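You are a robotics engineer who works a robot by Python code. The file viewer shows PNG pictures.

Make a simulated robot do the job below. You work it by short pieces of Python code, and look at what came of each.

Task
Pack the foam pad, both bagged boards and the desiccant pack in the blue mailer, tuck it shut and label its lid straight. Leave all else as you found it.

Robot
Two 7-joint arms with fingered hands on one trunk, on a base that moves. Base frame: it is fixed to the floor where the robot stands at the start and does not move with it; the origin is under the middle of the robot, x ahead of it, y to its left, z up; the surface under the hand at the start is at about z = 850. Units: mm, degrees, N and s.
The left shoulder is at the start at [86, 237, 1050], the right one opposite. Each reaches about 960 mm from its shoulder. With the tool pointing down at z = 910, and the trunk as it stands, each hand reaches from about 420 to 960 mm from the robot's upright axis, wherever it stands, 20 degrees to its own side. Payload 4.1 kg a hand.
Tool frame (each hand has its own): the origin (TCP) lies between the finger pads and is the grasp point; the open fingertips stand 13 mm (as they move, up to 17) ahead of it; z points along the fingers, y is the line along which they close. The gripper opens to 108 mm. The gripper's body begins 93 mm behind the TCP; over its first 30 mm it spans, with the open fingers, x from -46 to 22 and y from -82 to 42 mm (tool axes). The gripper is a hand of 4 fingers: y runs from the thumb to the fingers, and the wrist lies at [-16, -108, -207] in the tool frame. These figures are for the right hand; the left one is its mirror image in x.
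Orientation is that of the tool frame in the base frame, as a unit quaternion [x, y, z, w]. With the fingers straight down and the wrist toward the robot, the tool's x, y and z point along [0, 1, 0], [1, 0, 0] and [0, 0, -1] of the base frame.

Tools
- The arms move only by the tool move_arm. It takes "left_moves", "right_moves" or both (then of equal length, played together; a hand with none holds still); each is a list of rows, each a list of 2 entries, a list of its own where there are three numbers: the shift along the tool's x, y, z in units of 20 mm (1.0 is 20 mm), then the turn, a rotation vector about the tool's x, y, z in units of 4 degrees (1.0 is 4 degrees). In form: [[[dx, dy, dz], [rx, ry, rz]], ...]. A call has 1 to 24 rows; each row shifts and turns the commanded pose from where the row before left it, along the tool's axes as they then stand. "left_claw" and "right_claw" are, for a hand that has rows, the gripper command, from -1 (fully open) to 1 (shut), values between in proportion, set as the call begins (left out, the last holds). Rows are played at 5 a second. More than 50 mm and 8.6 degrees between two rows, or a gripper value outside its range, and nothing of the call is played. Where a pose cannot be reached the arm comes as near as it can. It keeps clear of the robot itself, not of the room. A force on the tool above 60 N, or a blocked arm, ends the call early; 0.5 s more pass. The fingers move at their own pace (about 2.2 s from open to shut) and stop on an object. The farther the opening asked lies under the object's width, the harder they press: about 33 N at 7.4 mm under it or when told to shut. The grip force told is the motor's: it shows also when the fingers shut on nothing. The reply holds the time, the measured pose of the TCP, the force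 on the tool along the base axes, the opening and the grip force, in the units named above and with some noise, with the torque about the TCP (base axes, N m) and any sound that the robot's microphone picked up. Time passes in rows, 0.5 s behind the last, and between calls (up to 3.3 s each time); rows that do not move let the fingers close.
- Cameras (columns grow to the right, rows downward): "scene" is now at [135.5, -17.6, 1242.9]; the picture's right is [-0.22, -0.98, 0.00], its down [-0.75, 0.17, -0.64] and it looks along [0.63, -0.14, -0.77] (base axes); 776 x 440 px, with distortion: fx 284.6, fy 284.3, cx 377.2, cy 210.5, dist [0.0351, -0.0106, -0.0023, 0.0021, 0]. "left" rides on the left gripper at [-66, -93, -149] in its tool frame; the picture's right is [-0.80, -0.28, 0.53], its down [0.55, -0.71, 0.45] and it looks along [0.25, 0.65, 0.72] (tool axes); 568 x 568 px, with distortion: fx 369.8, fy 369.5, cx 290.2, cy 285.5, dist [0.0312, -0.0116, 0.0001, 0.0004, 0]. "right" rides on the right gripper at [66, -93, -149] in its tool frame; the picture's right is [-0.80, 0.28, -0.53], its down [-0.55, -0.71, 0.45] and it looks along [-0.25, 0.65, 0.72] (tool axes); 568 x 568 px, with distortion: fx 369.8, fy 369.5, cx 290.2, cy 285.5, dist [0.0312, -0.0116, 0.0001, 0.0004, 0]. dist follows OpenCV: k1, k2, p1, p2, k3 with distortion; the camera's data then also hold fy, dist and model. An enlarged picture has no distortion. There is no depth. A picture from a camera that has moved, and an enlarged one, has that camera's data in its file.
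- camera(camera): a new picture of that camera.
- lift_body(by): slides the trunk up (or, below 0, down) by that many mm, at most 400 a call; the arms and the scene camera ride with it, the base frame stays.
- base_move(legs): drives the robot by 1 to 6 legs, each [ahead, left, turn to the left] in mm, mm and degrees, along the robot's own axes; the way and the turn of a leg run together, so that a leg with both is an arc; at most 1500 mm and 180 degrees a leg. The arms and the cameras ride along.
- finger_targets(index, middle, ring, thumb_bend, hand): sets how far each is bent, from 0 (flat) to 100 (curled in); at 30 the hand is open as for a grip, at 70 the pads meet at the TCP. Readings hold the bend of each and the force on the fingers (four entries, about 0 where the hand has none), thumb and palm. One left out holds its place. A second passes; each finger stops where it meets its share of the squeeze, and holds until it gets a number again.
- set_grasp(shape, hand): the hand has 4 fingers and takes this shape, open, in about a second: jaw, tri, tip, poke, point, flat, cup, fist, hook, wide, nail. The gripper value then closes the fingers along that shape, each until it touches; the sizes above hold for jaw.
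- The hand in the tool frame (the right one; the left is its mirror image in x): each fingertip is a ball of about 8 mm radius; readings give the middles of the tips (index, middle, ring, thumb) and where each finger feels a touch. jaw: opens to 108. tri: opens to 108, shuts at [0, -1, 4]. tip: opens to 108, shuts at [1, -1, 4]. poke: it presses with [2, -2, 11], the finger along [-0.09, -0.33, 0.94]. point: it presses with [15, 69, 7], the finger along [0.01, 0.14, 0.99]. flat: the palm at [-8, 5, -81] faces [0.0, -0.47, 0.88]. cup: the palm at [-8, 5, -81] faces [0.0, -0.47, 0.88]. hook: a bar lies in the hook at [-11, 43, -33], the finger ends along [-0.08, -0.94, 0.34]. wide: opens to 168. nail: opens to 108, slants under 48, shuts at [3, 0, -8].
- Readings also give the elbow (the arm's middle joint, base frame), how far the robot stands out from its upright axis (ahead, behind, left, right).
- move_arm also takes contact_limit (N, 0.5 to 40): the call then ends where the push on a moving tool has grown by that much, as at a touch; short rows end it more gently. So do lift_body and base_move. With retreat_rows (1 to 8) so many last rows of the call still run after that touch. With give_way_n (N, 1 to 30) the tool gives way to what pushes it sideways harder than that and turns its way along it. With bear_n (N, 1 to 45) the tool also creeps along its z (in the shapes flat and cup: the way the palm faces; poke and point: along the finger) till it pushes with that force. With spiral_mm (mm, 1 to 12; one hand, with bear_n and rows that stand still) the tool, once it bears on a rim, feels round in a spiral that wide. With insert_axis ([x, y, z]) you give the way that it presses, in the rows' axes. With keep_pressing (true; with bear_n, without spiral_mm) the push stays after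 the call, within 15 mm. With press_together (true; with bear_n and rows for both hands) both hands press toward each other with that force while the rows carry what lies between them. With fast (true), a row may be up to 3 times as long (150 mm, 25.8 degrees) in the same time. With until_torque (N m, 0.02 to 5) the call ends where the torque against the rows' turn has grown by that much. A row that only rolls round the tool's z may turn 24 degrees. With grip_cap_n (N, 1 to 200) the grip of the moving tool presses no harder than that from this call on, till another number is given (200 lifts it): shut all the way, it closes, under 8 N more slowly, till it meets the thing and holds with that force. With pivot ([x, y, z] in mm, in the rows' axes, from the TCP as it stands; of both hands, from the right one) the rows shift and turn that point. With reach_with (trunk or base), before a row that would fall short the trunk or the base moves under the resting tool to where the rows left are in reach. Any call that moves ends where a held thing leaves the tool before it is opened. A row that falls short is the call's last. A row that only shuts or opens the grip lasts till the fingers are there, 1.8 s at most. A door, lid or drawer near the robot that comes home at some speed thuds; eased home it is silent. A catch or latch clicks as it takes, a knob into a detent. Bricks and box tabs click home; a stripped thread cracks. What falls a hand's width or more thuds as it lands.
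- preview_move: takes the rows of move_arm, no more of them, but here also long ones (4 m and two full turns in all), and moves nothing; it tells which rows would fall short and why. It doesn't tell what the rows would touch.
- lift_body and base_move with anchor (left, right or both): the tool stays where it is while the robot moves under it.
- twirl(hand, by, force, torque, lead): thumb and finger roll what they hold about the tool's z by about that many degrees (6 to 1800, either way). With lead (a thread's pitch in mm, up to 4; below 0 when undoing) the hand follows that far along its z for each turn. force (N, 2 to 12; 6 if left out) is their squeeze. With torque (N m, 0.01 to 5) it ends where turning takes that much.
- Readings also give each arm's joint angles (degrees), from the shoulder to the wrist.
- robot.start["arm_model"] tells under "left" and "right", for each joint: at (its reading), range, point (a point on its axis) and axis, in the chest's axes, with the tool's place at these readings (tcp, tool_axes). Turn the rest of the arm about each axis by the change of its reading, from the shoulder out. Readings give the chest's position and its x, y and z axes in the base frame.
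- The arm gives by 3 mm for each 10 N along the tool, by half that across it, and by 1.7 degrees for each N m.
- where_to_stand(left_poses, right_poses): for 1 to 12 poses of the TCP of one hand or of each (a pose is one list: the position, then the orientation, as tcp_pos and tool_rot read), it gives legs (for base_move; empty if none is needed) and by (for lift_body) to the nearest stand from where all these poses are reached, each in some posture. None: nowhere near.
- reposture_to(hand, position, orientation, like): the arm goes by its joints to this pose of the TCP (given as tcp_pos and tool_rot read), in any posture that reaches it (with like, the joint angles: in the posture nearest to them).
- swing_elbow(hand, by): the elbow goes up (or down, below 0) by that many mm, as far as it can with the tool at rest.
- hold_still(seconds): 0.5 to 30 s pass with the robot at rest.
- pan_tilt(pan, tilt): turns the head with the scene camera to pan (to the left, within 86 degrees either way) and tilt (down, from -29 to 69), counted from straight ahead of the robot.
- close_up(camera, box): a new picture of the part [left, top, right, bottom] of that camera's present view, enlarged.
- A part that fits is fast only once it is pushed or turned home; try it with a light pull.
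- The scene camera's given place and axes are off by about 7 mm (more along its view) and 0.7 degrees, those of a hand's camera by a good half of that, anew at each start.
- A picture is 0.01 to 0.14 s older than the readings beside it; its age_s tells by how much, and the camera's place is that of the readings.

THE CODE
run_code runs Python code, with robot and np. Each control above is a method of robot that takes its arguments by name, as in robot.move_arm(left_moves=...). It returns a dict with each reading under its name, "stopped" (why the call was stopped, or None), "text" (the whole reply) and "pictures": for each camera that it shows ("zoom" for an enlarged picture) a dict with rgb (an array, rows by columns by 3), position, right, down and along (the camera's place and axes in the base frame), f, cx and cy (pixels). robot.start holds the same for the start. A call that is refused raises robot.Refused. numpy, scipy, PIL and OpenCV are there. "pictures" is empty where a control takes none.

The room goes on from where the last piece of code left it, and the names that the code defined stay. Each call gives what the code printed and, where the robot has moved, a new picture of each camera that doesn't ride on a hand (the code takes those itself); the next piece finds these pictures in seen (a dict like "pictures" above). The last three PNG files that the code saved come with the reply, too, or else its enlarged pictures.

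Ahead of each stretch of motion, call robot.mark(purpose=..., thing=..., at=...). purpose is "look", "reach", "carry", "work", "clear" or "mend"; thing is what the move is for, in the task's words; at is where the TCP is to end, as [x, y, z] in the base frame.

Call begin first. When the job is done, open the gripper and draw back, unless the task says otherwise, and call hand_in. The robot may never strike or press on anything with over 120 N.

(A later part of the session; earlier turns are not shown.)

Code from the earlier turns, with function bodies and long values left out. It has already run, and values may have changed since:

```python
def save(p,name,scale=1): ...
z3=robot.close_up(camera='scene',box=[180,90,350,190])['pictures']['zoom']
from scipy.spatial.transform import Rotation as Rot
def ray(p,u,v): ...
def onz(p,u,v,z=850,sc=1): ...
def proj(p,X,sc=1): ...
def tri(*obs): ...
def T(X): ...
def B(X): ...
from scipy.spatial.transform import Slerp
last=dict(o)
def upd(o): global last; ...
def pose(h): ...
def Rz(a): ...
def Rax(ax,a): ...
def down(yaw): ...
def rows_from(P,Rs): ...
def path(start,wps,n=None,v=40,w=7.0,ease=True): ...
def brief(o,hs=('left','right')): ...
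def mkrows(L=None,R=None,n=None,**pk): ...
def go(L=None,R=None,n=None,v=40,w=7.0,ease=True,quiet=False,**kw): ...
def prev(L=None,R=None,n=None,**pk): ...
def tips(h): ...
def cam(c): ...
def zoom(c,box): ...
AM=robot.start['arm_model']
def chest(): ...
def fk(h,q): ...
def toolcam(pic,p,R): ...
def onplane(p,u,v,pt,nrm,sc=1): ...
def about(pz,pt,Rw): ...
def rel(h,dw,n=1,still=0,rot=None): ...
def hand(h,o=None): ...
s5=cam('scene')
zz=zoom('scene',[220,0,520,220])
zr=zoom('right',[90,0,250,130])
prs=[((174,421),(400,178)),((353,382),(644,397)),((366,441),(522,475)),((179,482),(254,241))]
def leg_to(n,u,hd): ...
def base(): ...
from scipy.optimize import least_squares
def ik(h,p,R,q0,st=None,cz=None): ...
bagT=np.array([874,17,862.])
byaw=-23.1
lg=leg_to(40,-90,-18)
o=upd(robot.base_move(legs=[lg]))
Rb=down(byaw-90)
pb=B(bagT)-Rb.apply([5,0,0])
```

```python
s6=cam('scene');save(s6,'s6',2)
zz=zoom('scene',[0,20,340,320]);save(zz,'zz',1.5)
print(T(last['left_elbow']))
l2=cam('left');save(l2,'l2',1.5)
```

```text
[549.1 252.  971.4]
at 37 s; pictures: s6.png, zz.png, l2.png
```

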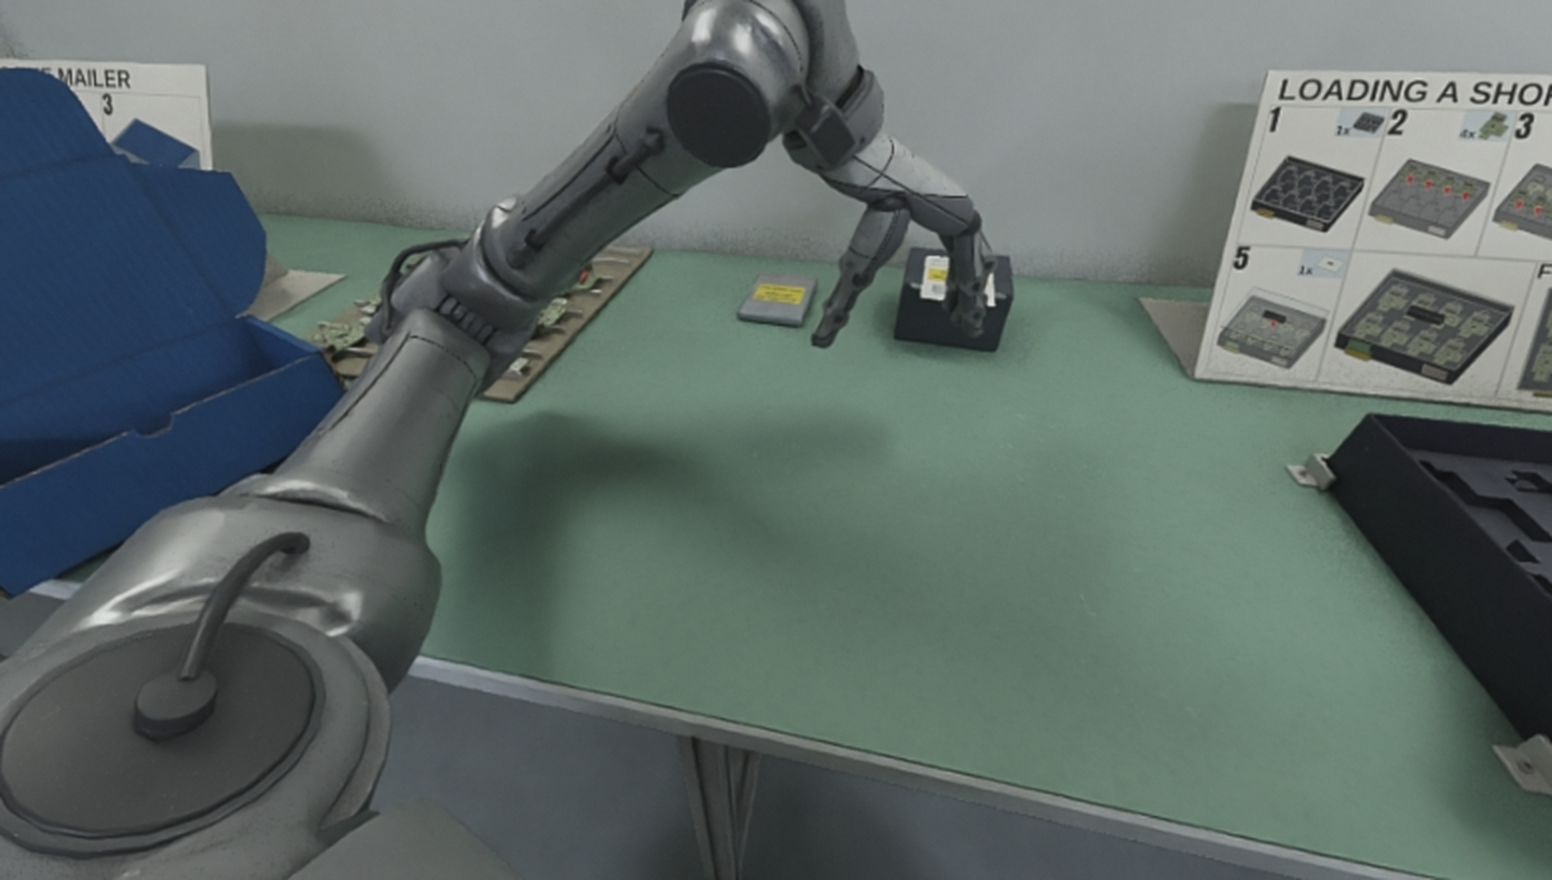

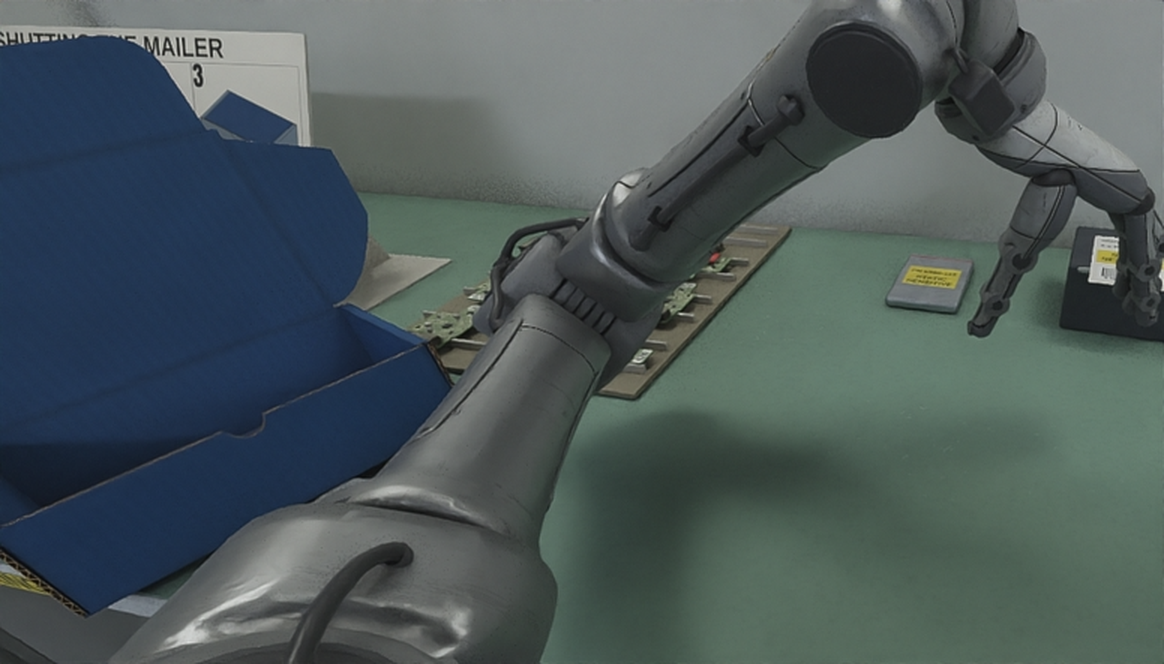

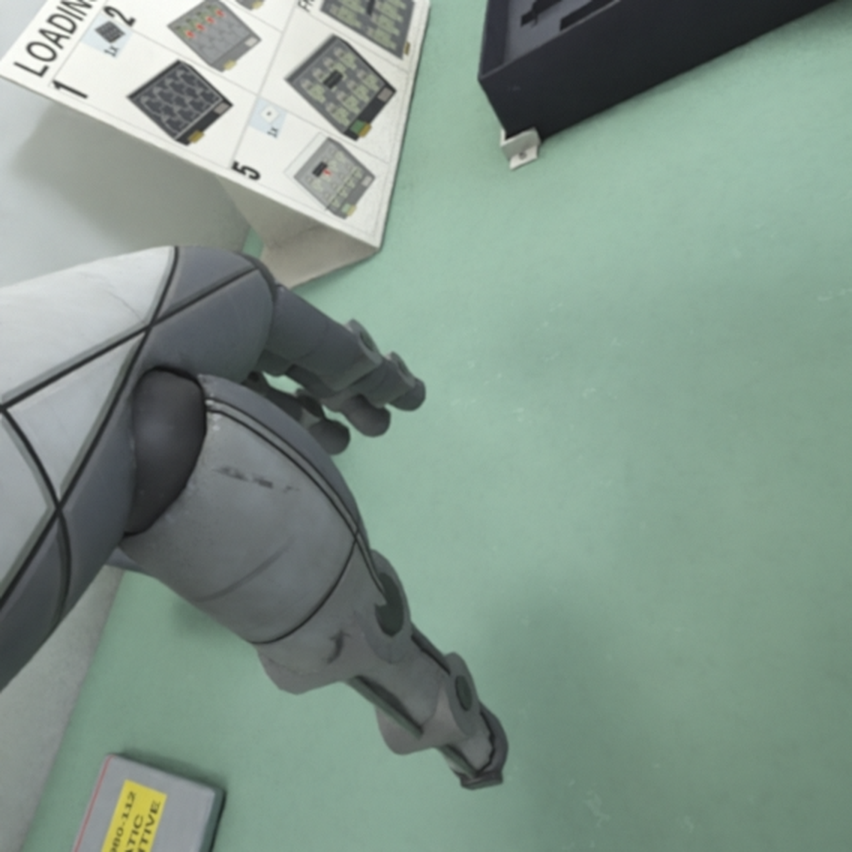

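```python
print('top FR',T(onz(zz,427,345,928,1.5)),'top BR',T(onz(zz,345,305,928,1.5)),'notch',T(onz(zz,243,424,928,1.5)),'bottom FL',T(onz(zz,88,615,850,1.5)),'top FL',T(onz(zz,-3,530,928,1.5)))
print('rack now',T(onz(s6,513,402,853,2)),T(onz(s6,652,250,853,2)),'before',T(onz(s5,1039,428,853,2)),T(onz(s5,1211,299,853,2)))
print('card now',T(onz(s6,346,275,850,2)))
print('edge',T(onz(s6,60,582,850,2)),T(onz(s6,800,728,850,2)))
print('desiccant would be at',proj(s6,B([435,399,856]),2))
print('bag',[T(onz(l2,*q,860,1.5)) for q in [(108,756),(222,790)]])
```

```text
top FR [551.  405.8 928. ] top BR [597.2 537.5 928. ] notch [431.5 451.6 928. ] bottom FL [314.3 495.7 850. ] top FL [319.6 493.8 928. ]
rack now [606.4 264.8 853. ] [1039.   263.9  853. ] before [609.9 259.8 853. ] [1046.1  264.2  853. ]
card now [853.  680.3 850. ]
edge [332.8 475.9 850. ] [338.1 -82.  850. ]
desiccant would be at [[262.5 495.2]]
bag [array([940.7, -19.7, 860. ]), array([812.2, -15.7, 860. ])]
at 37 s; pictures: none, as the robot has not moved
```

```python
bagT=np.array([875,19,862.])
pb=B(bagT)-Rb.apply([5,0,0])
robot.mark(purpose='reach',thing='bagged board',at=[float(pb[0]),float(pb[1]),867])
o=upd(robot.lift_body(by=130)); brief(o); base(); print(T(last['left_elbow']),T(last['right_elbow']))
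q=last['left_joint angles']; p0,Rr=pose('left')
for f in np.linspace(0,1,5):
    pp=p0+(np.array([pb[0],pb[1],866])-p0)*f; RR=Slerp([0,1],Rot.concatenate([Rr,Rb]))(f)
    q,e,pts=ik('left',pp,RR,q); print(q,round(e,1),T(pts[3]))
prev(L=[([pb[0],pb[1],920],Rb),([pb[0],pb[1],864],Rb)])
```

```text
t 38.8 stopped: None
left T [ 593.6 -117.6 1111.5] base [ 512.6 -321.6 1111.5] F_T [ 0.6 -0.1  0.4] w 107.5 gf 0.0 ff [0.0, 0.1, 0.0, 0.1, 0.0, 0.0] J [64.3, 55.9, -21.6, 130.3, 86.0, -95.6, 35.4]
right T [ 358.6 -608.6 1115.5] base [ 117.9 -696.5 1115.5] F_T [-0.1  0.1  0.3] w 131.1 gf 6.0 ff [0.5, 2.8, 3.0, 0.0, 6.0, 0.1] J [57.8, 102.1, -27.6, 116.6, -90.4, 89.0, -126.7]
base T [ 33.  -95.3] heading -18.3 chest [3.1, -99.2, 1123.9]
[ 547.6  252.7 1105. ] [ -16.6 -705.1 1246.2]
[ 64.3  55.7 -22.  129.4  85.7 -95.6  34.9] 0.0 [ 547.   250.9 1102.6]
[ 54.6  56.7 -20.8 119.8  84.8 -89.3  12.6] 0.0 [ 527.1  278.5 1059.2]
[ 50.3  55.3 -21.  105.5  86.3 -85.9 -10.2] 0.0 [ 518.9  281.1 1033.4]
[ 51.4  51.5 -22.6  85.4  88.4 -86.  -34.2] 0.0 [ 526.9  258.2 1023.1]
[ 60.1  44.3 -25.7  52.7  88.7 -88.7 -63.1] 0.0 [ 554.6  194.7 1041.9]
14 rows: every row is in reach
left fingertips at the last pose, as now bent (base frame): [[787.0, -347.0, 862.0], [804.0, -355.0, 862.0], [820.0, -362.0, 866.0], [850.0, -241.0, 863.0]]
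at 39 s; pictures: scene
```

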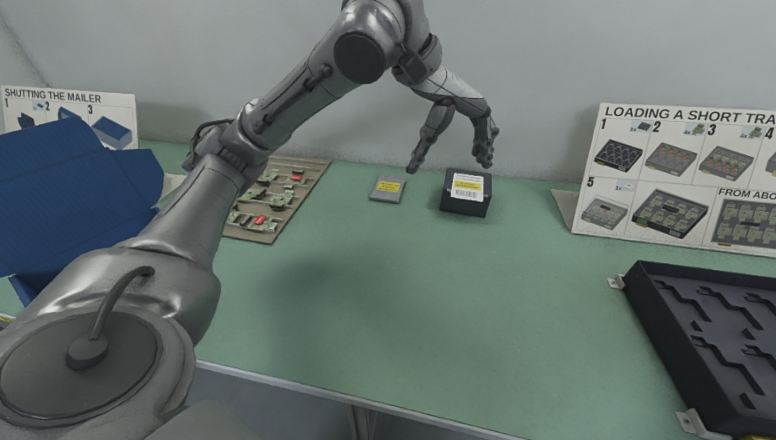

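```python
zc=zoom('scene',[0,70,160,160]);save(zc,'zc',1.5)
o=go(L=[([pb[0],pb[1],905],Rb)],left_claw=-0.85);hand('left',o);print(T(last['left_elbow']))
l3=cam('left');save(l3,'l3',1.5)
s7=cam('scene');save(s7,'s7',2)
```

```text
t 42.1 stopped: None
left T [870.7  16.2 905.2] base [ 819.2 -295.5  905.2] F_T [ 0.3 -0.2  0.8] w 102.9 gf 0.1 ff [0.0, 0.1, 0.0, 0.1, 0.1, 0.0] J [62.0, 46.4, -25.6, 56.0, 90.3, -91.0, -59.5]
  >> left joints allow a turn about the tool's z of: [10.0, -200.0]
left jaw tips [[-8.3, 53.2, 6.3], [9.6, 58.3, 4.1], [27.9, 57.8, 0.5], [6.5, -57.5, 3.2]] bend [34.0, 33.0, 33.0, 32.0] touch None
 [[860.2, -36.6, 898.8], [877.8, -42.5, 901.0], [896.2, -42.7, 904.5], [879.6, 73.4, 902.1]]
[ 556.5  201.3 1057.8]
at 42 s; pictures: scene, zc.png, l3.png, s7.png
```

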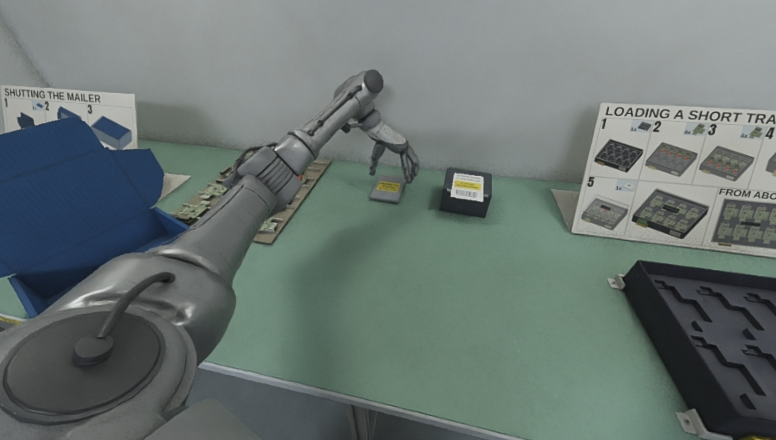

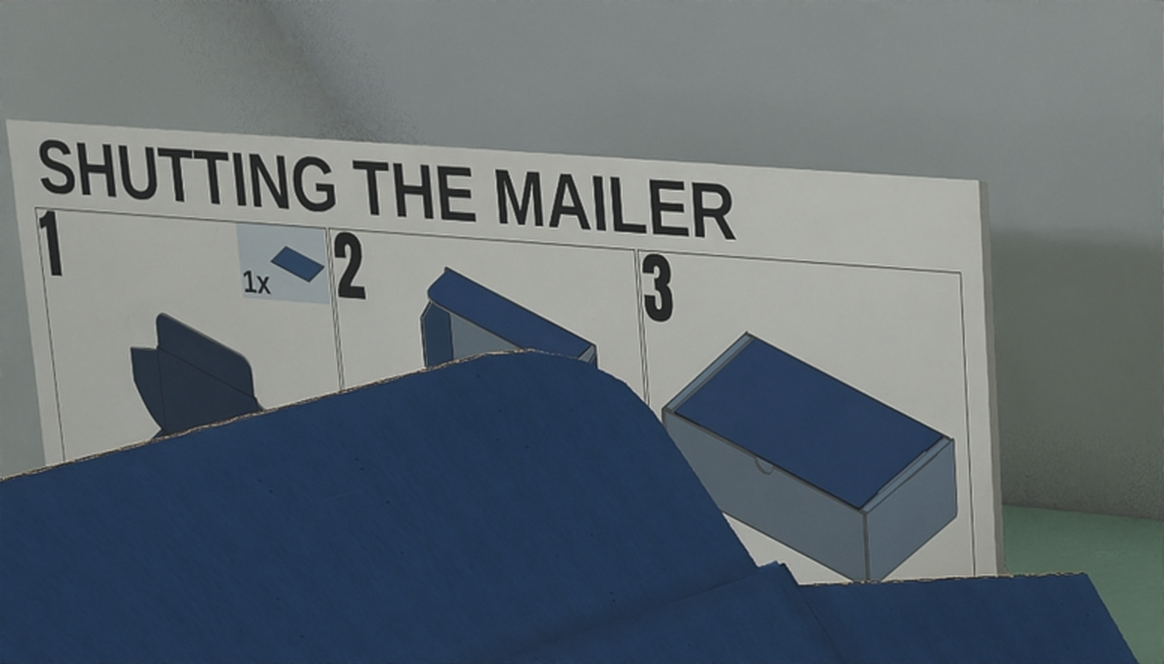

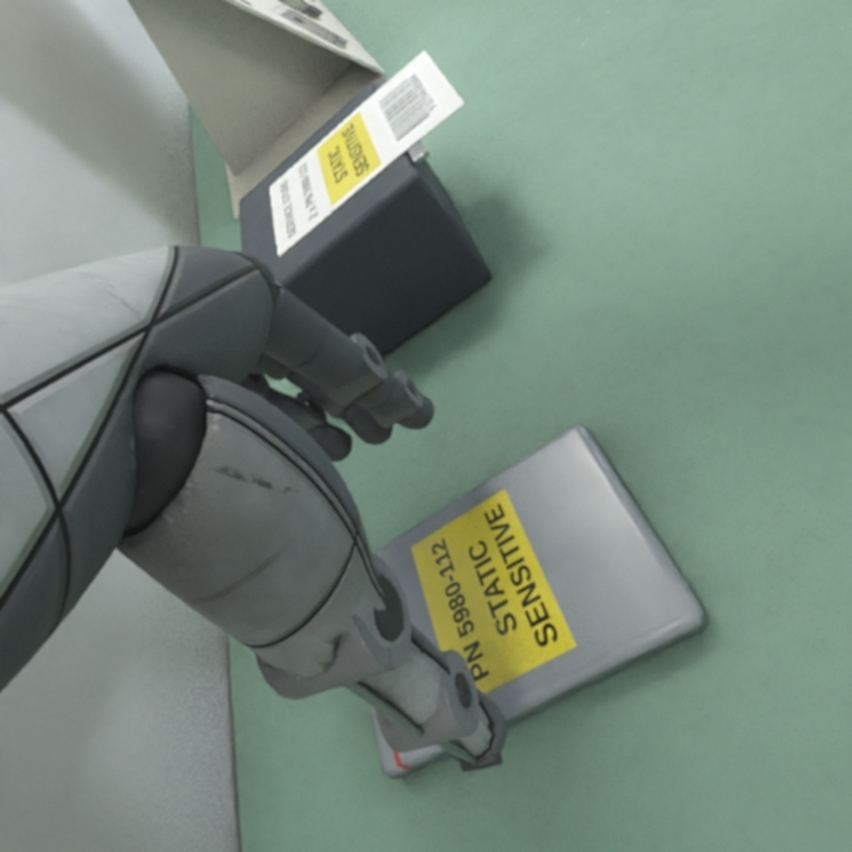

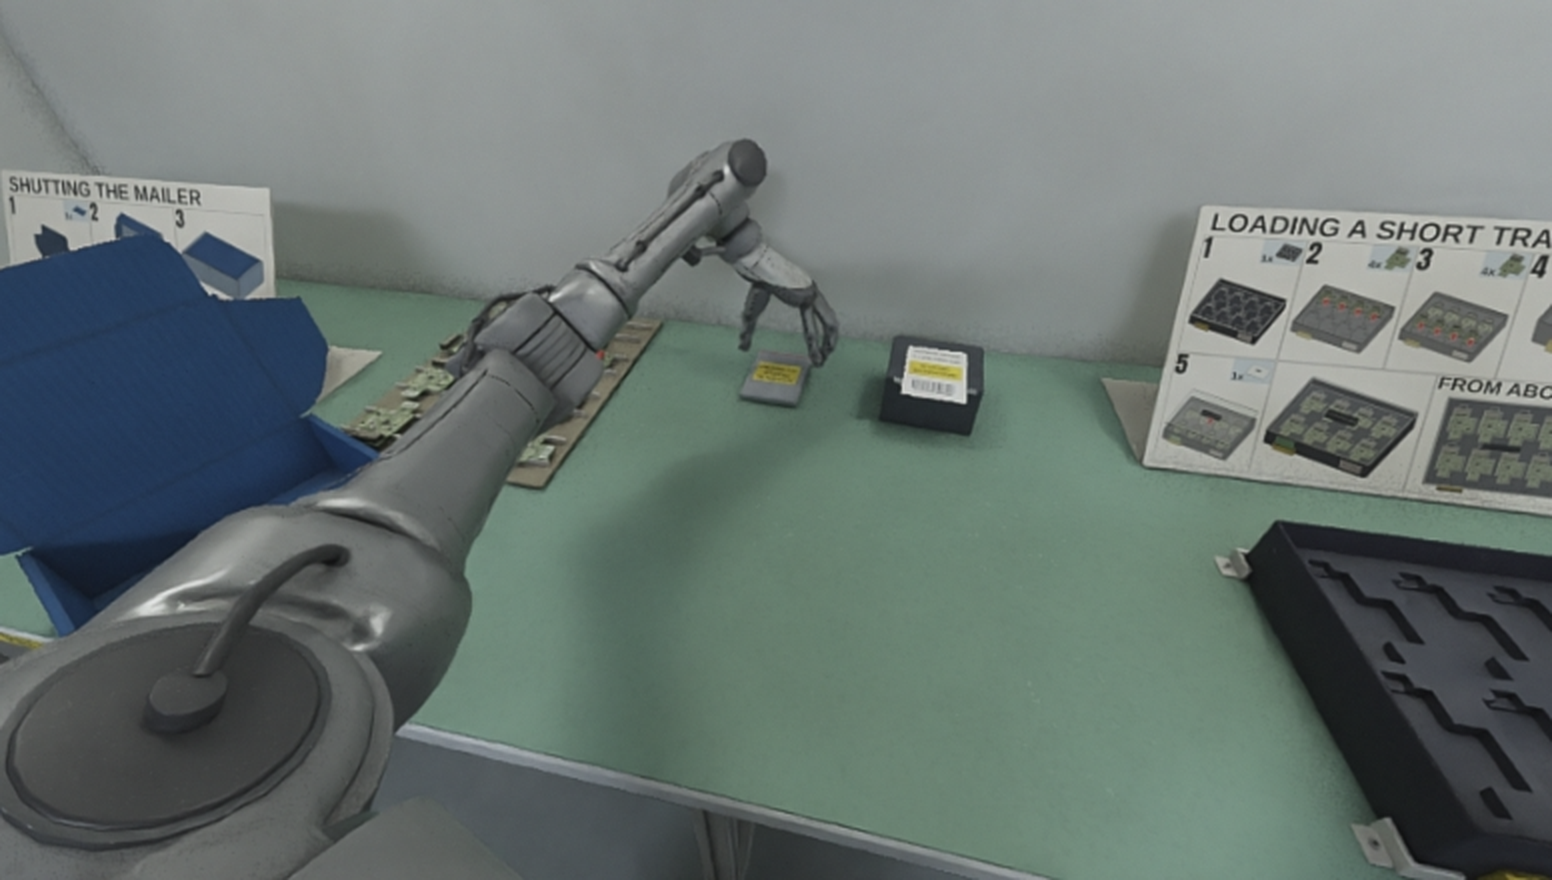

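```python
print('tips in l3',proj(l3,tips('left'),1.5))
for a,b in [((411,547),(644,397)),((505,490),(522,475)),((577,646),(254,241))]:
    X,e=tri((l3,*a,1.5),(zr,*b,1.5)); print(T(X),e,T(onz(l3,*a,864,1.5)))
print([T(onz(l3,*q,860,1.5)) for q in [(583,425),(708,622),(385,777)]])
zl=zoom('left',[150,10,340,200]);save(zl,'zl',1.5)
zs=zoom('scene',[425,155,510,225]);save(zs,'zs',1.5)
```

```text
tips in l3 [[423.5 420.6]
 [382.5 433.5]
 [343.1 454.7]
 [483.5 732.4]]
[901.2 -15.4 860.3] [0.8, 0.8] [900.2 -13.7 864. ]
[852.5 -13.2 860.4] [0.1, 0.1] [851.7 -10.9 864. ]
[856.7  52.6 858.4] [0.7, 0.7] [854.8  54.9 864. ]
[array([811.4, -18.4, 860. ]), array([815.8,  66.4, 860. ]), array([941.9,  59.1, 860. ])]
at 42 s; pictures: zl.png, zs.png
```

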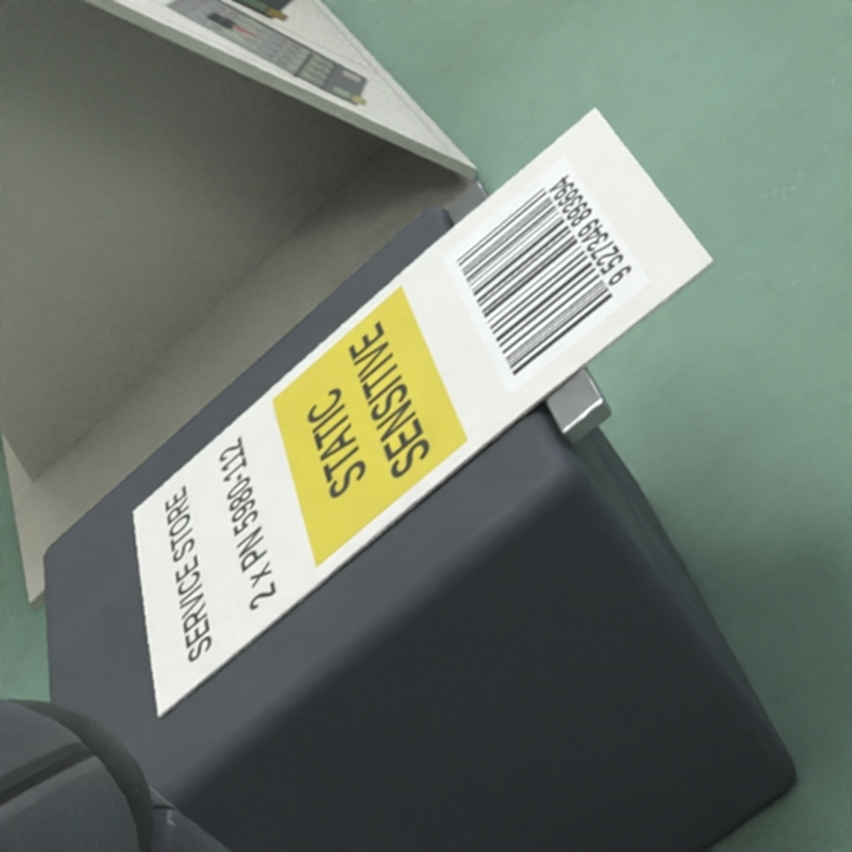

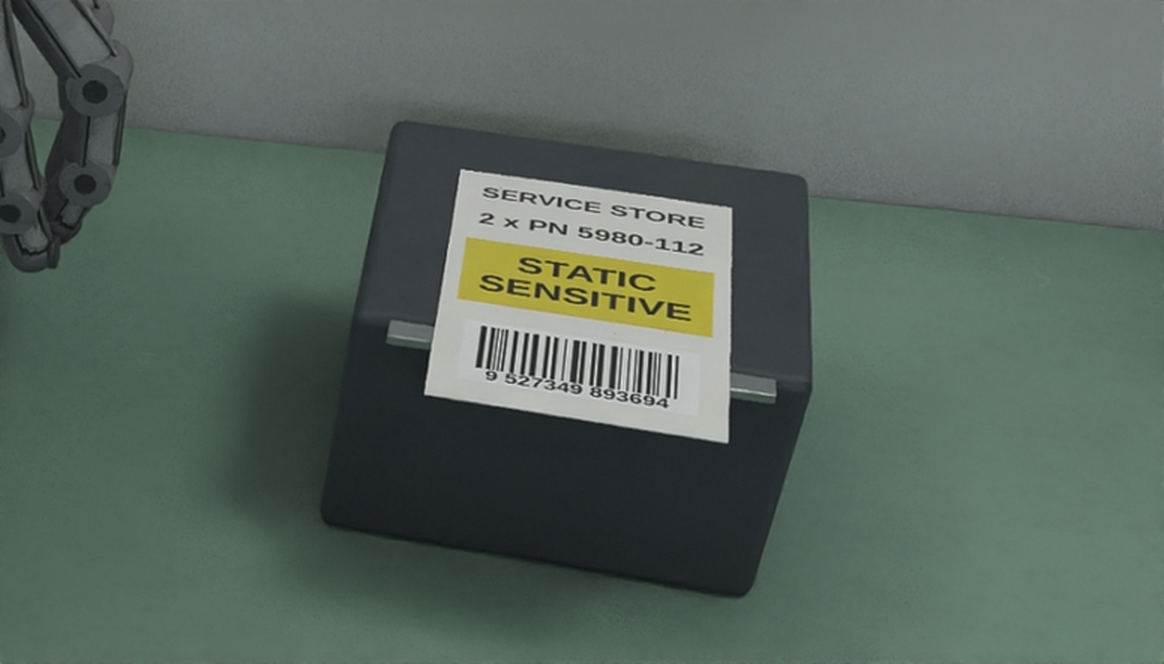

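```python
lab={}
for nm,a,b in [('nearR',(596,108),(727,443)),('nearL',(713,261),(425,395)),('farL',(159,717),(460,170)),('farR',(133,511),(732,207)),('barL',(611,410),(388,332))]:
    X,e=tri((zl,*a,1.5),(zs,*b,1.5)); lab[nm]=T(X); print(nm,T(X),e)
pb=B([876,22,0])-Rb.apply([4,0,0])
o=go(L=[([pb[0],pb[1],867],Rb)],v=16)
o=upd(robot.move_arm(left_moves=[[[0,0,0],[0,0,0]]],left_claw=1,grip_cap_n=14));brief(o,['left']);hand('left',o)
l4=cam('left');save(l4,'l4',1.5)
```

```text
nearR [ 765.2 -222.1  934.7] [2.0, 2.0]
nearL [ 771.9 -147.3  934.4] [1.9, 1.9]
farL [ 885.  -156.4  935.4] [3.0, 3.0]
farR [ 878.5 -231.8  935.8] [3.2, 3.2]
barL [ 797.5 -136.8  934.1] [3.4, 3.4]
t 43.5 stopped: None
left T [872.1  21.9 868.3] base [ 822.5 -290.6  868.3] F_T [-0.1  0.5 -0.2] w 102.9 gf 0.0 ff [0.0, 0.0, 0.1, 0.0, 0.0, 0.1] J [59.5, 45.4, -25.4, 54.5, 89.5, -88.6, -62.8]
  >> left joints allow a turn about the tool's z of: [10.0, -160.0]
t 44.8 stopped: None
left T [872.1  22.2 868.8] base [ 822.6 -290.4  868.8] F_T [0.  0.8 0.2] w 90.9 gf 7.1 ff [0.0, 4.1, 0.0, 0.1, 4.5, 0.0] J [59.5, 45.4, -25.4, 54.5, 89.5, -88.6, -62.8]
  >> left joints allow a turn about the tool's z of: [10.0, -160.0]
left jaw tips [[-7.4, 55.2, 6.2], [9.5, 50.9, 3.8], [26.7, 49.8, 0.6], [4.8, -45.4, 3.6]] bend [33.0, 38.0, 39.0, 39.0] touch [None, [10.0, 46.2, 6.2], None, [4.8, -38.6, 5.2]]
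 [[862.4, -32.7, 863.0], [879.5, -29.1, 865.5], [896.7, -28.7, 868.9], [878.8, 67.3, 864.9]]
at 45 s; pictures: scene, l4.png
```

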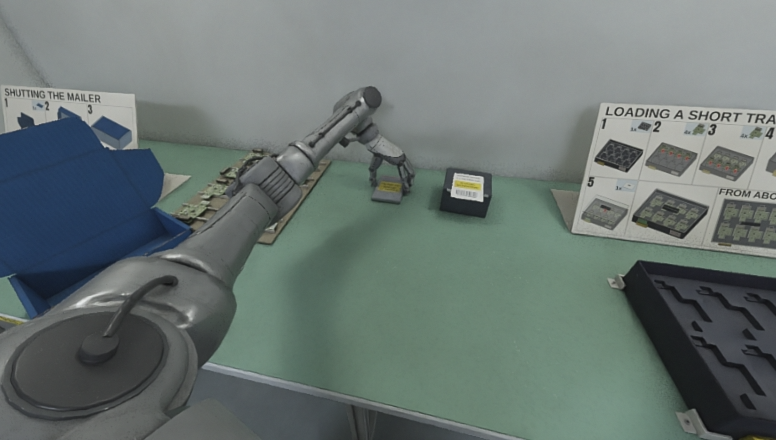

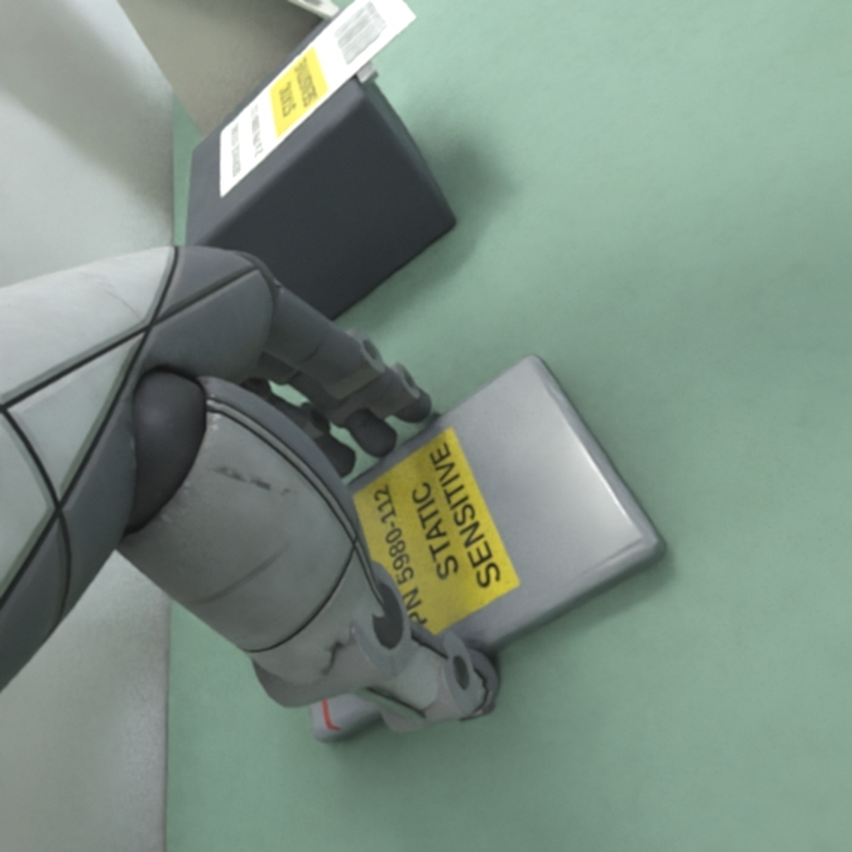

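```python
o=upd(robot.move_arm(left_moves=[[[0,0,0],[0,0,0]]]+rel('left',[0,0,-4.6],2),left_claw=-0.8));hand('left',o)
o=upd(robot.move_arm(left_moves=[[[0,0,0],[0,0,0]]]*5,left_claw=1,grip_cap_n=16));brief(o,['left']);hand('left',o)
l4=cam('left');save(l4,'l4',1.5)
```

```text
left jaw tips [[-8.2, 56.8, 5.1], [10.3, 56.0, 4.7], [26.8, 57.0, 0.2], [6.6, -55.7, 1.9]] bend [33.0, 34.0, 34.0, 35.0] touch None
 [[862.8, -32.5, 858.8], [881.3, -32.5, 859.2], [897.7, -34.2, 863.8], [882.3, 79.3, 861.6]]
t 48.6 stopped: None
left T [873.3  23.9 863.7] base [ 824.4 -289.2  863.7] F_T [ 0.5  0.3 -0.4] w 84.9 gf 16.0 ff [8.1, 3.4, 2.0, 0.1, 13.5, 0.1] J [59.3, 45.2, -25.5, 54.1, 89.3, -88.3, -63.3]
  >> left joints allow a turn about the tool's z of: [10.0, -160.0]
left jaw tips [[-8.3, 45.6, 5.4], [10.0, 46.4, 3.7], [27.2, 46.0, -0.3], [5.8, -49.9, 3.7]] bend [41.0, 41.0, 42.0, 36.0] touch [[-7.9, 41.3, 4.7], [10.0, 40.8, 4.8], [27.9, 40.5, 0.6], [6.0, -43.4, 2.6]]
 [[863.1, -21.3, 858.4], [881.4, -22.9, 860.2], [898.6, -23.2, 864.2], [881.2, 73.5, 859.8]]
at 49 s; pictures: scene, l4.png
```

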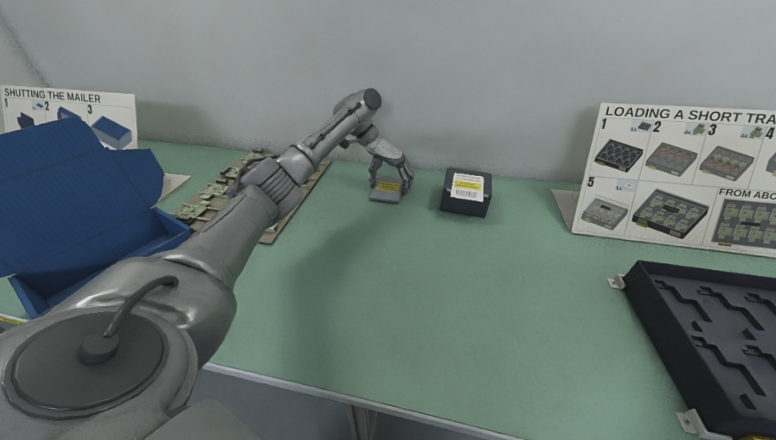

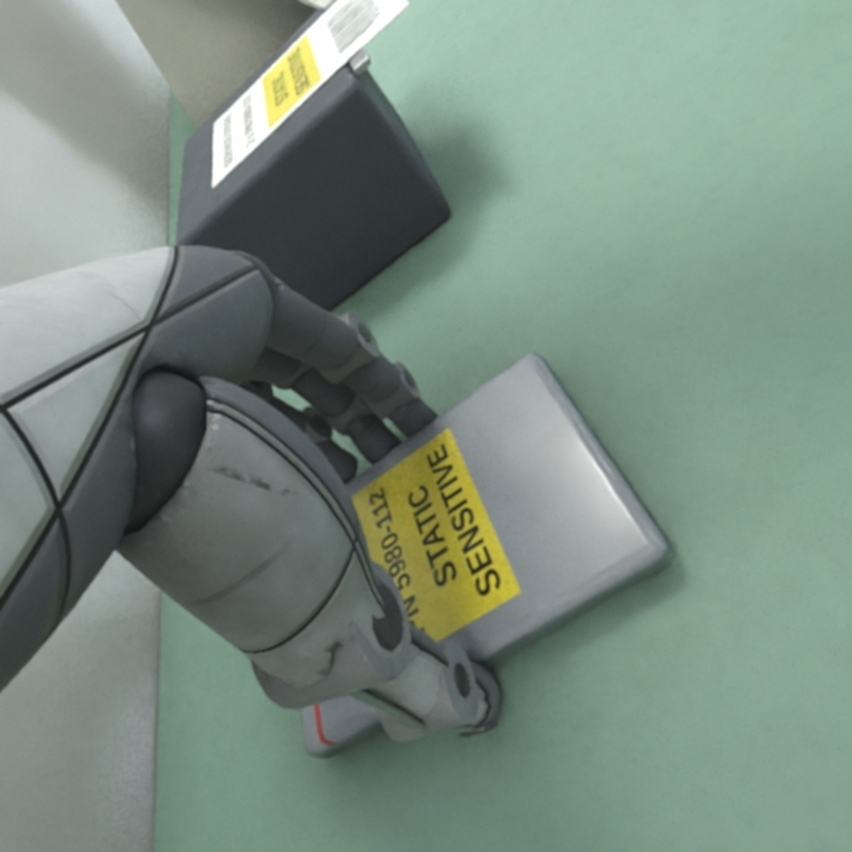

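```python
bag_in_tool=dict(c=np.array([4,-1.5,7.0]))
def armpts(h,p,R,pts):
    sx=1 if h=='right' else -1
    L=[]
    for f in np.linspace(0,1,7): L.append((pts[1]+(pts[3]-pts[1])*f,70,'upper'))
    for f in np.linspace(0,1,7): L.append((pts[3]+(pts[5]-pts[3])*f,70-12*f,'fore'))
    L.append((pts[6],50,'wrist'))
    for c,r_,nm in [((-12,-65,-150),42,'palm'),((-12,-20,-105),40,'palm'),((-12,20,-85),36,'knuckle'),((66,-93,-149),26,'cam'),((-10,50,-40),32,'fing'),((-5,-48,-40),20,'thumb')]:
        L.append((p+R.apply([c[0]*sx,c[1],c[2]]),r_,nm))
    return L
def boxobs(c,yaw,lid=True):
    Rm=Rz(yaw); c=np.array([c[0],c[1],0.])
    O=[('mailer',c+[0,0,890],Rm,np.array([80,128,40.]))]
    if lid:
        O+=[('lid',c+Rm.apply([76,0,1010]),Rm,np.array([8,192,80.])),('tuck',c+Rm.apply([62,0,1130]),Rm,np.array([22,120,42.]))]
    return O
FIX=[('table',np.array([690,0,830.]),Rz(0),np.array([357,1350,20.])),('wallL',np.array([0,1450,1000.]),Rz(0),np.array([2000,100,1000.])),
     ('rack',np.array([830,415,865.]),Rz(0),np.array([225,170,18.])),('cardL',np.array([800,840,980.]),Rz(0),np.array([70,170,130.])),
     ('cardR',np.array([880,-720,980.]),Rz(0),np.array([100,200,130.])),('disp',np.array([860,-190,892.]),Rz(0),np.array([62,62,43.])),('tray',np.array([530,-660,880.]),Rz(0),np.array([150,190,30.]))]
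def clear(L,O,skip=()):
    best=(1e9,)
    for X,r_,nm in L:
        Xt=T(X)
        for on,c,Rm,hs in O:
            if (nm,on) in skip or on in skip: continue
            d=np.linalg.norm(np.maximum(np.abs(Rm.inv().apply(Xt-c))-hs,0))-r_
            if d<best[0]: best=(round(float(d)),nm,on)
    return best
def curst():
    x,y,h=last['robot x, y, heading']; t=T([x,y,0]); return np.array([t[0],t[1],h+20.9])
def armat(h,q,st,cz=None):
    cp=B([st[0],st[1],cz or last['chest position'][2]]); cR=Rz(st[2]-20.9)
    p,R,pts=fk(h,q); return cp+cR.apply(p), cR*Rot.from_matrix(R), cp+cR.apply(pts)
def drivecheck(qs,sts,O,held={}):
    for a,b in zip(sts[:-1],sts[1:]):
        for h,q in qs.items():
            res=[]
            for f in np.linspace(0,1,21):
                p,R,pts=armat(h,q,np.array(a)+(np.array(b)-np.array(a))*f); L=armpts(h,p,R,pts)+[(p+R.apply(c),r_,'held') for c,r_ in held.get(h,[])]
                res.append(clear(L,O)+(round(f,2),))
            print(h,a,'->',b,min(res))
def armcheck(h,wps,O,q=None,st=None,start=None,skip=(),n=5,cz=None,show=True):
    q=last[h+'_joint angles'] if q is None else q; a=start or pose(h)
    for b in wps:
        res=[];em=0
        for f in np.linspace(0,1,n+1)[1:]:
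            p=np.array(a[0])+(np.array(b[0])-np.array(a[0]))*f; R=Slerp([0,1],Rot.concatenate([a[1],b[1]]))(f)
            q,e,pts=ik(h,p,R,q,st,cz); em=max(em,e); res.append(clear(armpts(h,p,R,pts),O,skip))
        if show: print(h,'T',T(b[0]),'q',q.round(0),'err',round(em,1),'elbow',T(pts[3]).round(0),min(res))
        a=b
    return q
def relpose(xyz,st=None):
    st=curst() if st is None else st
    return B(np.array([st[0],st[1],0])+Rz(st[2]).apply(xyz))
def dT(yaw): return down(yaw-20.9)
O=FIX+boxobs((462,523),69.2)
st=curst(); p,R=pose('left')
pc=relpose([450,230,1060]); Rc=dT(st[2]-70)
qL=armcheck('left',[(p+[0,0,40],R),(pc,Rc)],O,skip=('table',))
held={'left':[((x,0,5),45) for x in (-25,30)],'right':[((x,0,5),70) for x in (20,100)]}
drivecheck({'left':qL,'right':last['right_joint angles']},[st.round(0),(-230,200,0),(-170,600,0)],O,held)
drivecheck({'left':qL,'right':last['right_joint angles']},[st.round(0),(-260,450,0),(-170,600,0)],O,held)
```

```text
left T [873.3  23.9 903.7] q [ 63.  46. -26.  53.  90. -91. -62.] err 0.0 elbow [ 559.  197. 1062.] (70, 'fing', 'disp')
left T [ 532.4  -18.2 1060. ] q [ 43.  70.  -5. 138. 108. -85.   5.] err 0.0 elbow [ 469.  368. 1079.] (70, 'fing', 'disp')
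left [ 33. -95. -18.] -> (-230, 200, 0) (27, 'upper', 'lid', np.float64(0.5))
right [ 33. -95. -18.] -> (-230, 200, 0) (134, 'held', 'tray', np.float64(0.0))
left (-230, 200, 0) -> (-170, 600, 0) (-15, 'held', 'lid', np.float64(0.55))
right (-230, 200, 0) -> (-170, 600, 0) (183, 'held', 'mailer', np.float64(1.0))
left [ 33. -95. -18.] -> (-260, 450, 0) (-38, 'upper', 'lid', np.float64(0.4))
right [ 33. -95. -18.] -> (-260, 450, 0) (134, 'held', 'tray', np.float64(0.0))
left (-260, 450, 0) -> (-170, 600, 0) (35, 'fing', 'lid', np.float64(0.45))
right (-260, 450, 0) -> (-170, 600, 0) (183, 'held', 'mailer', np.float64(1.0))
at 49 s; pictures: none, as the robot has not moved
```

```python
for xyz,yw_,mid,end in [([450,260,1250],-70,(-150,60,0),(-160,600,0)),([430,260,1240],-60,(-180,100,0),(-170,620,0)),([400,300,1100],-60,(-220,60,0),(-200,620,0))]:
    pc=relpose(xyz); Rc=dT(st[2]+yw_)
    qL=armcheck('left',[(p+[0,0,40],R),(pc,Rc)],O,skip=('table',))
    drivecheck({'left':qL},[st.round(0),mid,end],O,held)
```

```text
left T [873.3  23.9 903.7] q [ 63.  46. -26.  53.  90. -91. -62.] err 0.0 elbow [ 559.  197. 1062.] (70, 'fing', 'disp')
left T [ 541.8   10.2 1250. ] q [ 72.  75.  -7. 116. 126. -99.   6.] err 0.0 elbow [ 493.  338. 1201.] (94, 'fing', 'disp')
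left [ 33. -95. -18.] -> (-150, 60, 0) (58, 'fore', 'tuck', np.float64(0.6))
left (-150, 60, 0) -> (-160, 600, 0) (43, 'held', 'tuck', np.float64(0.5))
left T [873.3  23.9 903.7] q [ 63.  46. -26.  53.  90. -91. -62.] err 0.0 elbow [ 559.  197. 1062.] (70, 'fing', 'disp')
left T [ 522.9   16.5 1240. ] q [ 69.  79.  -5. 124. 124. -96.  16.] err 0.0 elbow [ 473.  361. 1202.] (94, 'fing', 'disp')
left [ 33. -95. -18.] -> (-180, 100, 0) (52, 'fore', 'tuck', np.float64(0.45))
left (-180, 100, 0) -> (-170, 620, 0) (65, 'held', 'tuck', np.float64(0.45))
left T [873.3  23.9 903.7] q [ 63.  46. -26.  53.  90. -91. -62.] err 0.0 elbow [ 559.  197. 1062.] (70, 'fing', 'disp')
left T [ 506.9   63.9 1100. ] q [ 27.  81.  20. 139. 119. -87.   7.] err 0.0 elbow [ 396.  431. 1107.] (71, 'upper', 'mailer')
left [ 33. -95. -18.] -> (-220, 60, 0) (65, 'upper', 'tuck', np.float64(0.2))
left (-220, 60, 0) -> (-200, 620, 0) (51, 'held', 'lid', np.float64(0.5))
at 49 s; pictures: none, as the robot has not moved
```

```python
pc=relpose([405,285,1130]); Rc=dT(st[2]-62)
robot.mark(purpose='carry',thing='bagged board',at=pc.tolist())
prev(L=[(p+[-5,0,45],R),(pc,Rc)],v=36)
o=go(L=[(p+[-5,0,45],R),(pc,Rc)],v=36);hand('left',o);print(T(last['left_elbow']))
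drivecheck({'left':last['left_joint angles'],'right':last['right_joint angles']},[curst().round(0),(-220,40,0),(-200,620,0)],O,held)
l5=cam('left');save(l5,'l5',1)
```

```text
15 rows: every row is in reach
left fingertips at the last pose, as now bent (base frame): [[471.0, -180.0, 1124.0], [489.0, -184.0, 1125.0], [506.0, -187.0, 1129.0], [503.0, -89.0, 1125.0]]
t 52.1 stopped: None
left T [ 503.5   45.4 1128. ] base [ 486.6 -137.2 1128. ] F_T [ 0.3  0.3 -1.1] w 84.4 gf 15.8 ff [7.9, 3.3, 2.1, 0.1, 13.5, 0.0] J [36.7, 81.9, 14.4, 138.4, 121.2, -86.8, 9.7]
  >> left joints allow a turn about the tool's z of: [190.0, -20.0]
left jaw tips [[-8.5, 45.6, 5.5], [10.0, 46.4, 3.7], [27.2, 46.0, -0.3], [5.8, -49.9, 3.7]] bend [42.0, 41.0, 42.0, 36.0] touch [[-9.3, 40.9, 4.8], [9.4, 40.6, 4.1], [26.6, 39.7, 0.4], [6.5, -44.4, 1.7]]
 [[503.1, -1.0, 1122.4], [521.4, 1.5, 1124.3], [538.3, 4.8, 1128.4], [500.6, 95.6, 1124.4]]
[ 416.5  417.3 1136.7]
left [ 33. -95. -18.] -> (-220, 40, 0) (69, 'fore', 'tuck', np.float64(0.25))
right [ 33. -95. -18.] -> (-220, 40, 0) (134, 'held', 'tray', np.float64(0.0))
left (-220, 40, 0) -> (-200, 620, 0) (57, 'fore', 'wallL', np.float64(1.0))
right (-220, 40, 0) -> (-200, 620, 0) (177, 'held', 'mailer', np.float64(1.0))
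at 52 s; pictures: scene, l5.png
```

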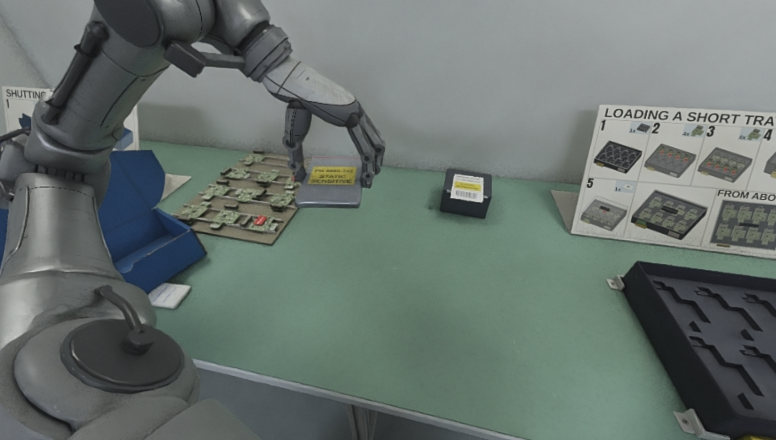

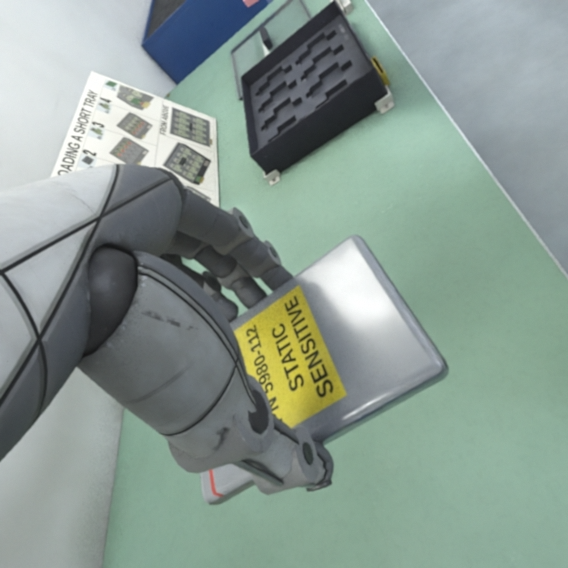

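```python
print('desiccant',T(onz(seen['scene'],170,295,856)))
drivecheck({'left':last['left_joint angles']},[curst().round(0),(-220,40,0),(-205,545,0)],O,held)
robot.mark(purpose='carry',thing='foam pad',at=B([490,500,960]).tolist())
lg1=leg_to(-220,40,0); lg2=[12,505,0]; print(lg1)
o=upd(robot.base_move(legs=[lg1,lg2])); brief(o); base()
o=upd(robot.pan_tilt(pan=5,tilt=42))
s8=cam('scene');save(s8,'s8',2)
l6=cam('left');save(l6,'l6',1.5)
```

```text
desiccant [433.3 389.7 856. ]
left [ 33. -95. -18.] -> (-220, 40, 0) (69, 'fore', 'tuck', np.float64(0.25))
left (-220, 40, 0) -> (-205, 545, 0) (58, 'held', 'lid', np.float64(0.65))
[-272.4744217234202, 93.84539363089866, 18.300000000000004]
t 57.3 stopped: None
left T [ 200.   829.2 1128.6] base [ 482.6  703.3 1128.6] F_T [ 0.5 -0.5  0.3] w 80.9 gf 15.9 ff [7.3, 3.0, 2.4, 0.0, 12.8, 0.1] J [36.7, 81.9, 14.2, 138.0, 121.4, -86.9, 9.6]
right T [ 262.4  161.7 1115.3] base [ 302.8   57.5 1115.3] F_T [ 0.1 -0.5 -0.3] w 131.0 gf 5.4 ff [0.5, 2.7, 2.8, 0.1, 6.0, 0.0] J [57.6, 102.0, -27.7, 116.8, -90.5, 88.8, -126.5]
base T [-205.3  555.5] heading -0.2 chest [8.9, 590.1, 1127.0]
at 59 s; pictures: scene, s8.png, l6.png
```

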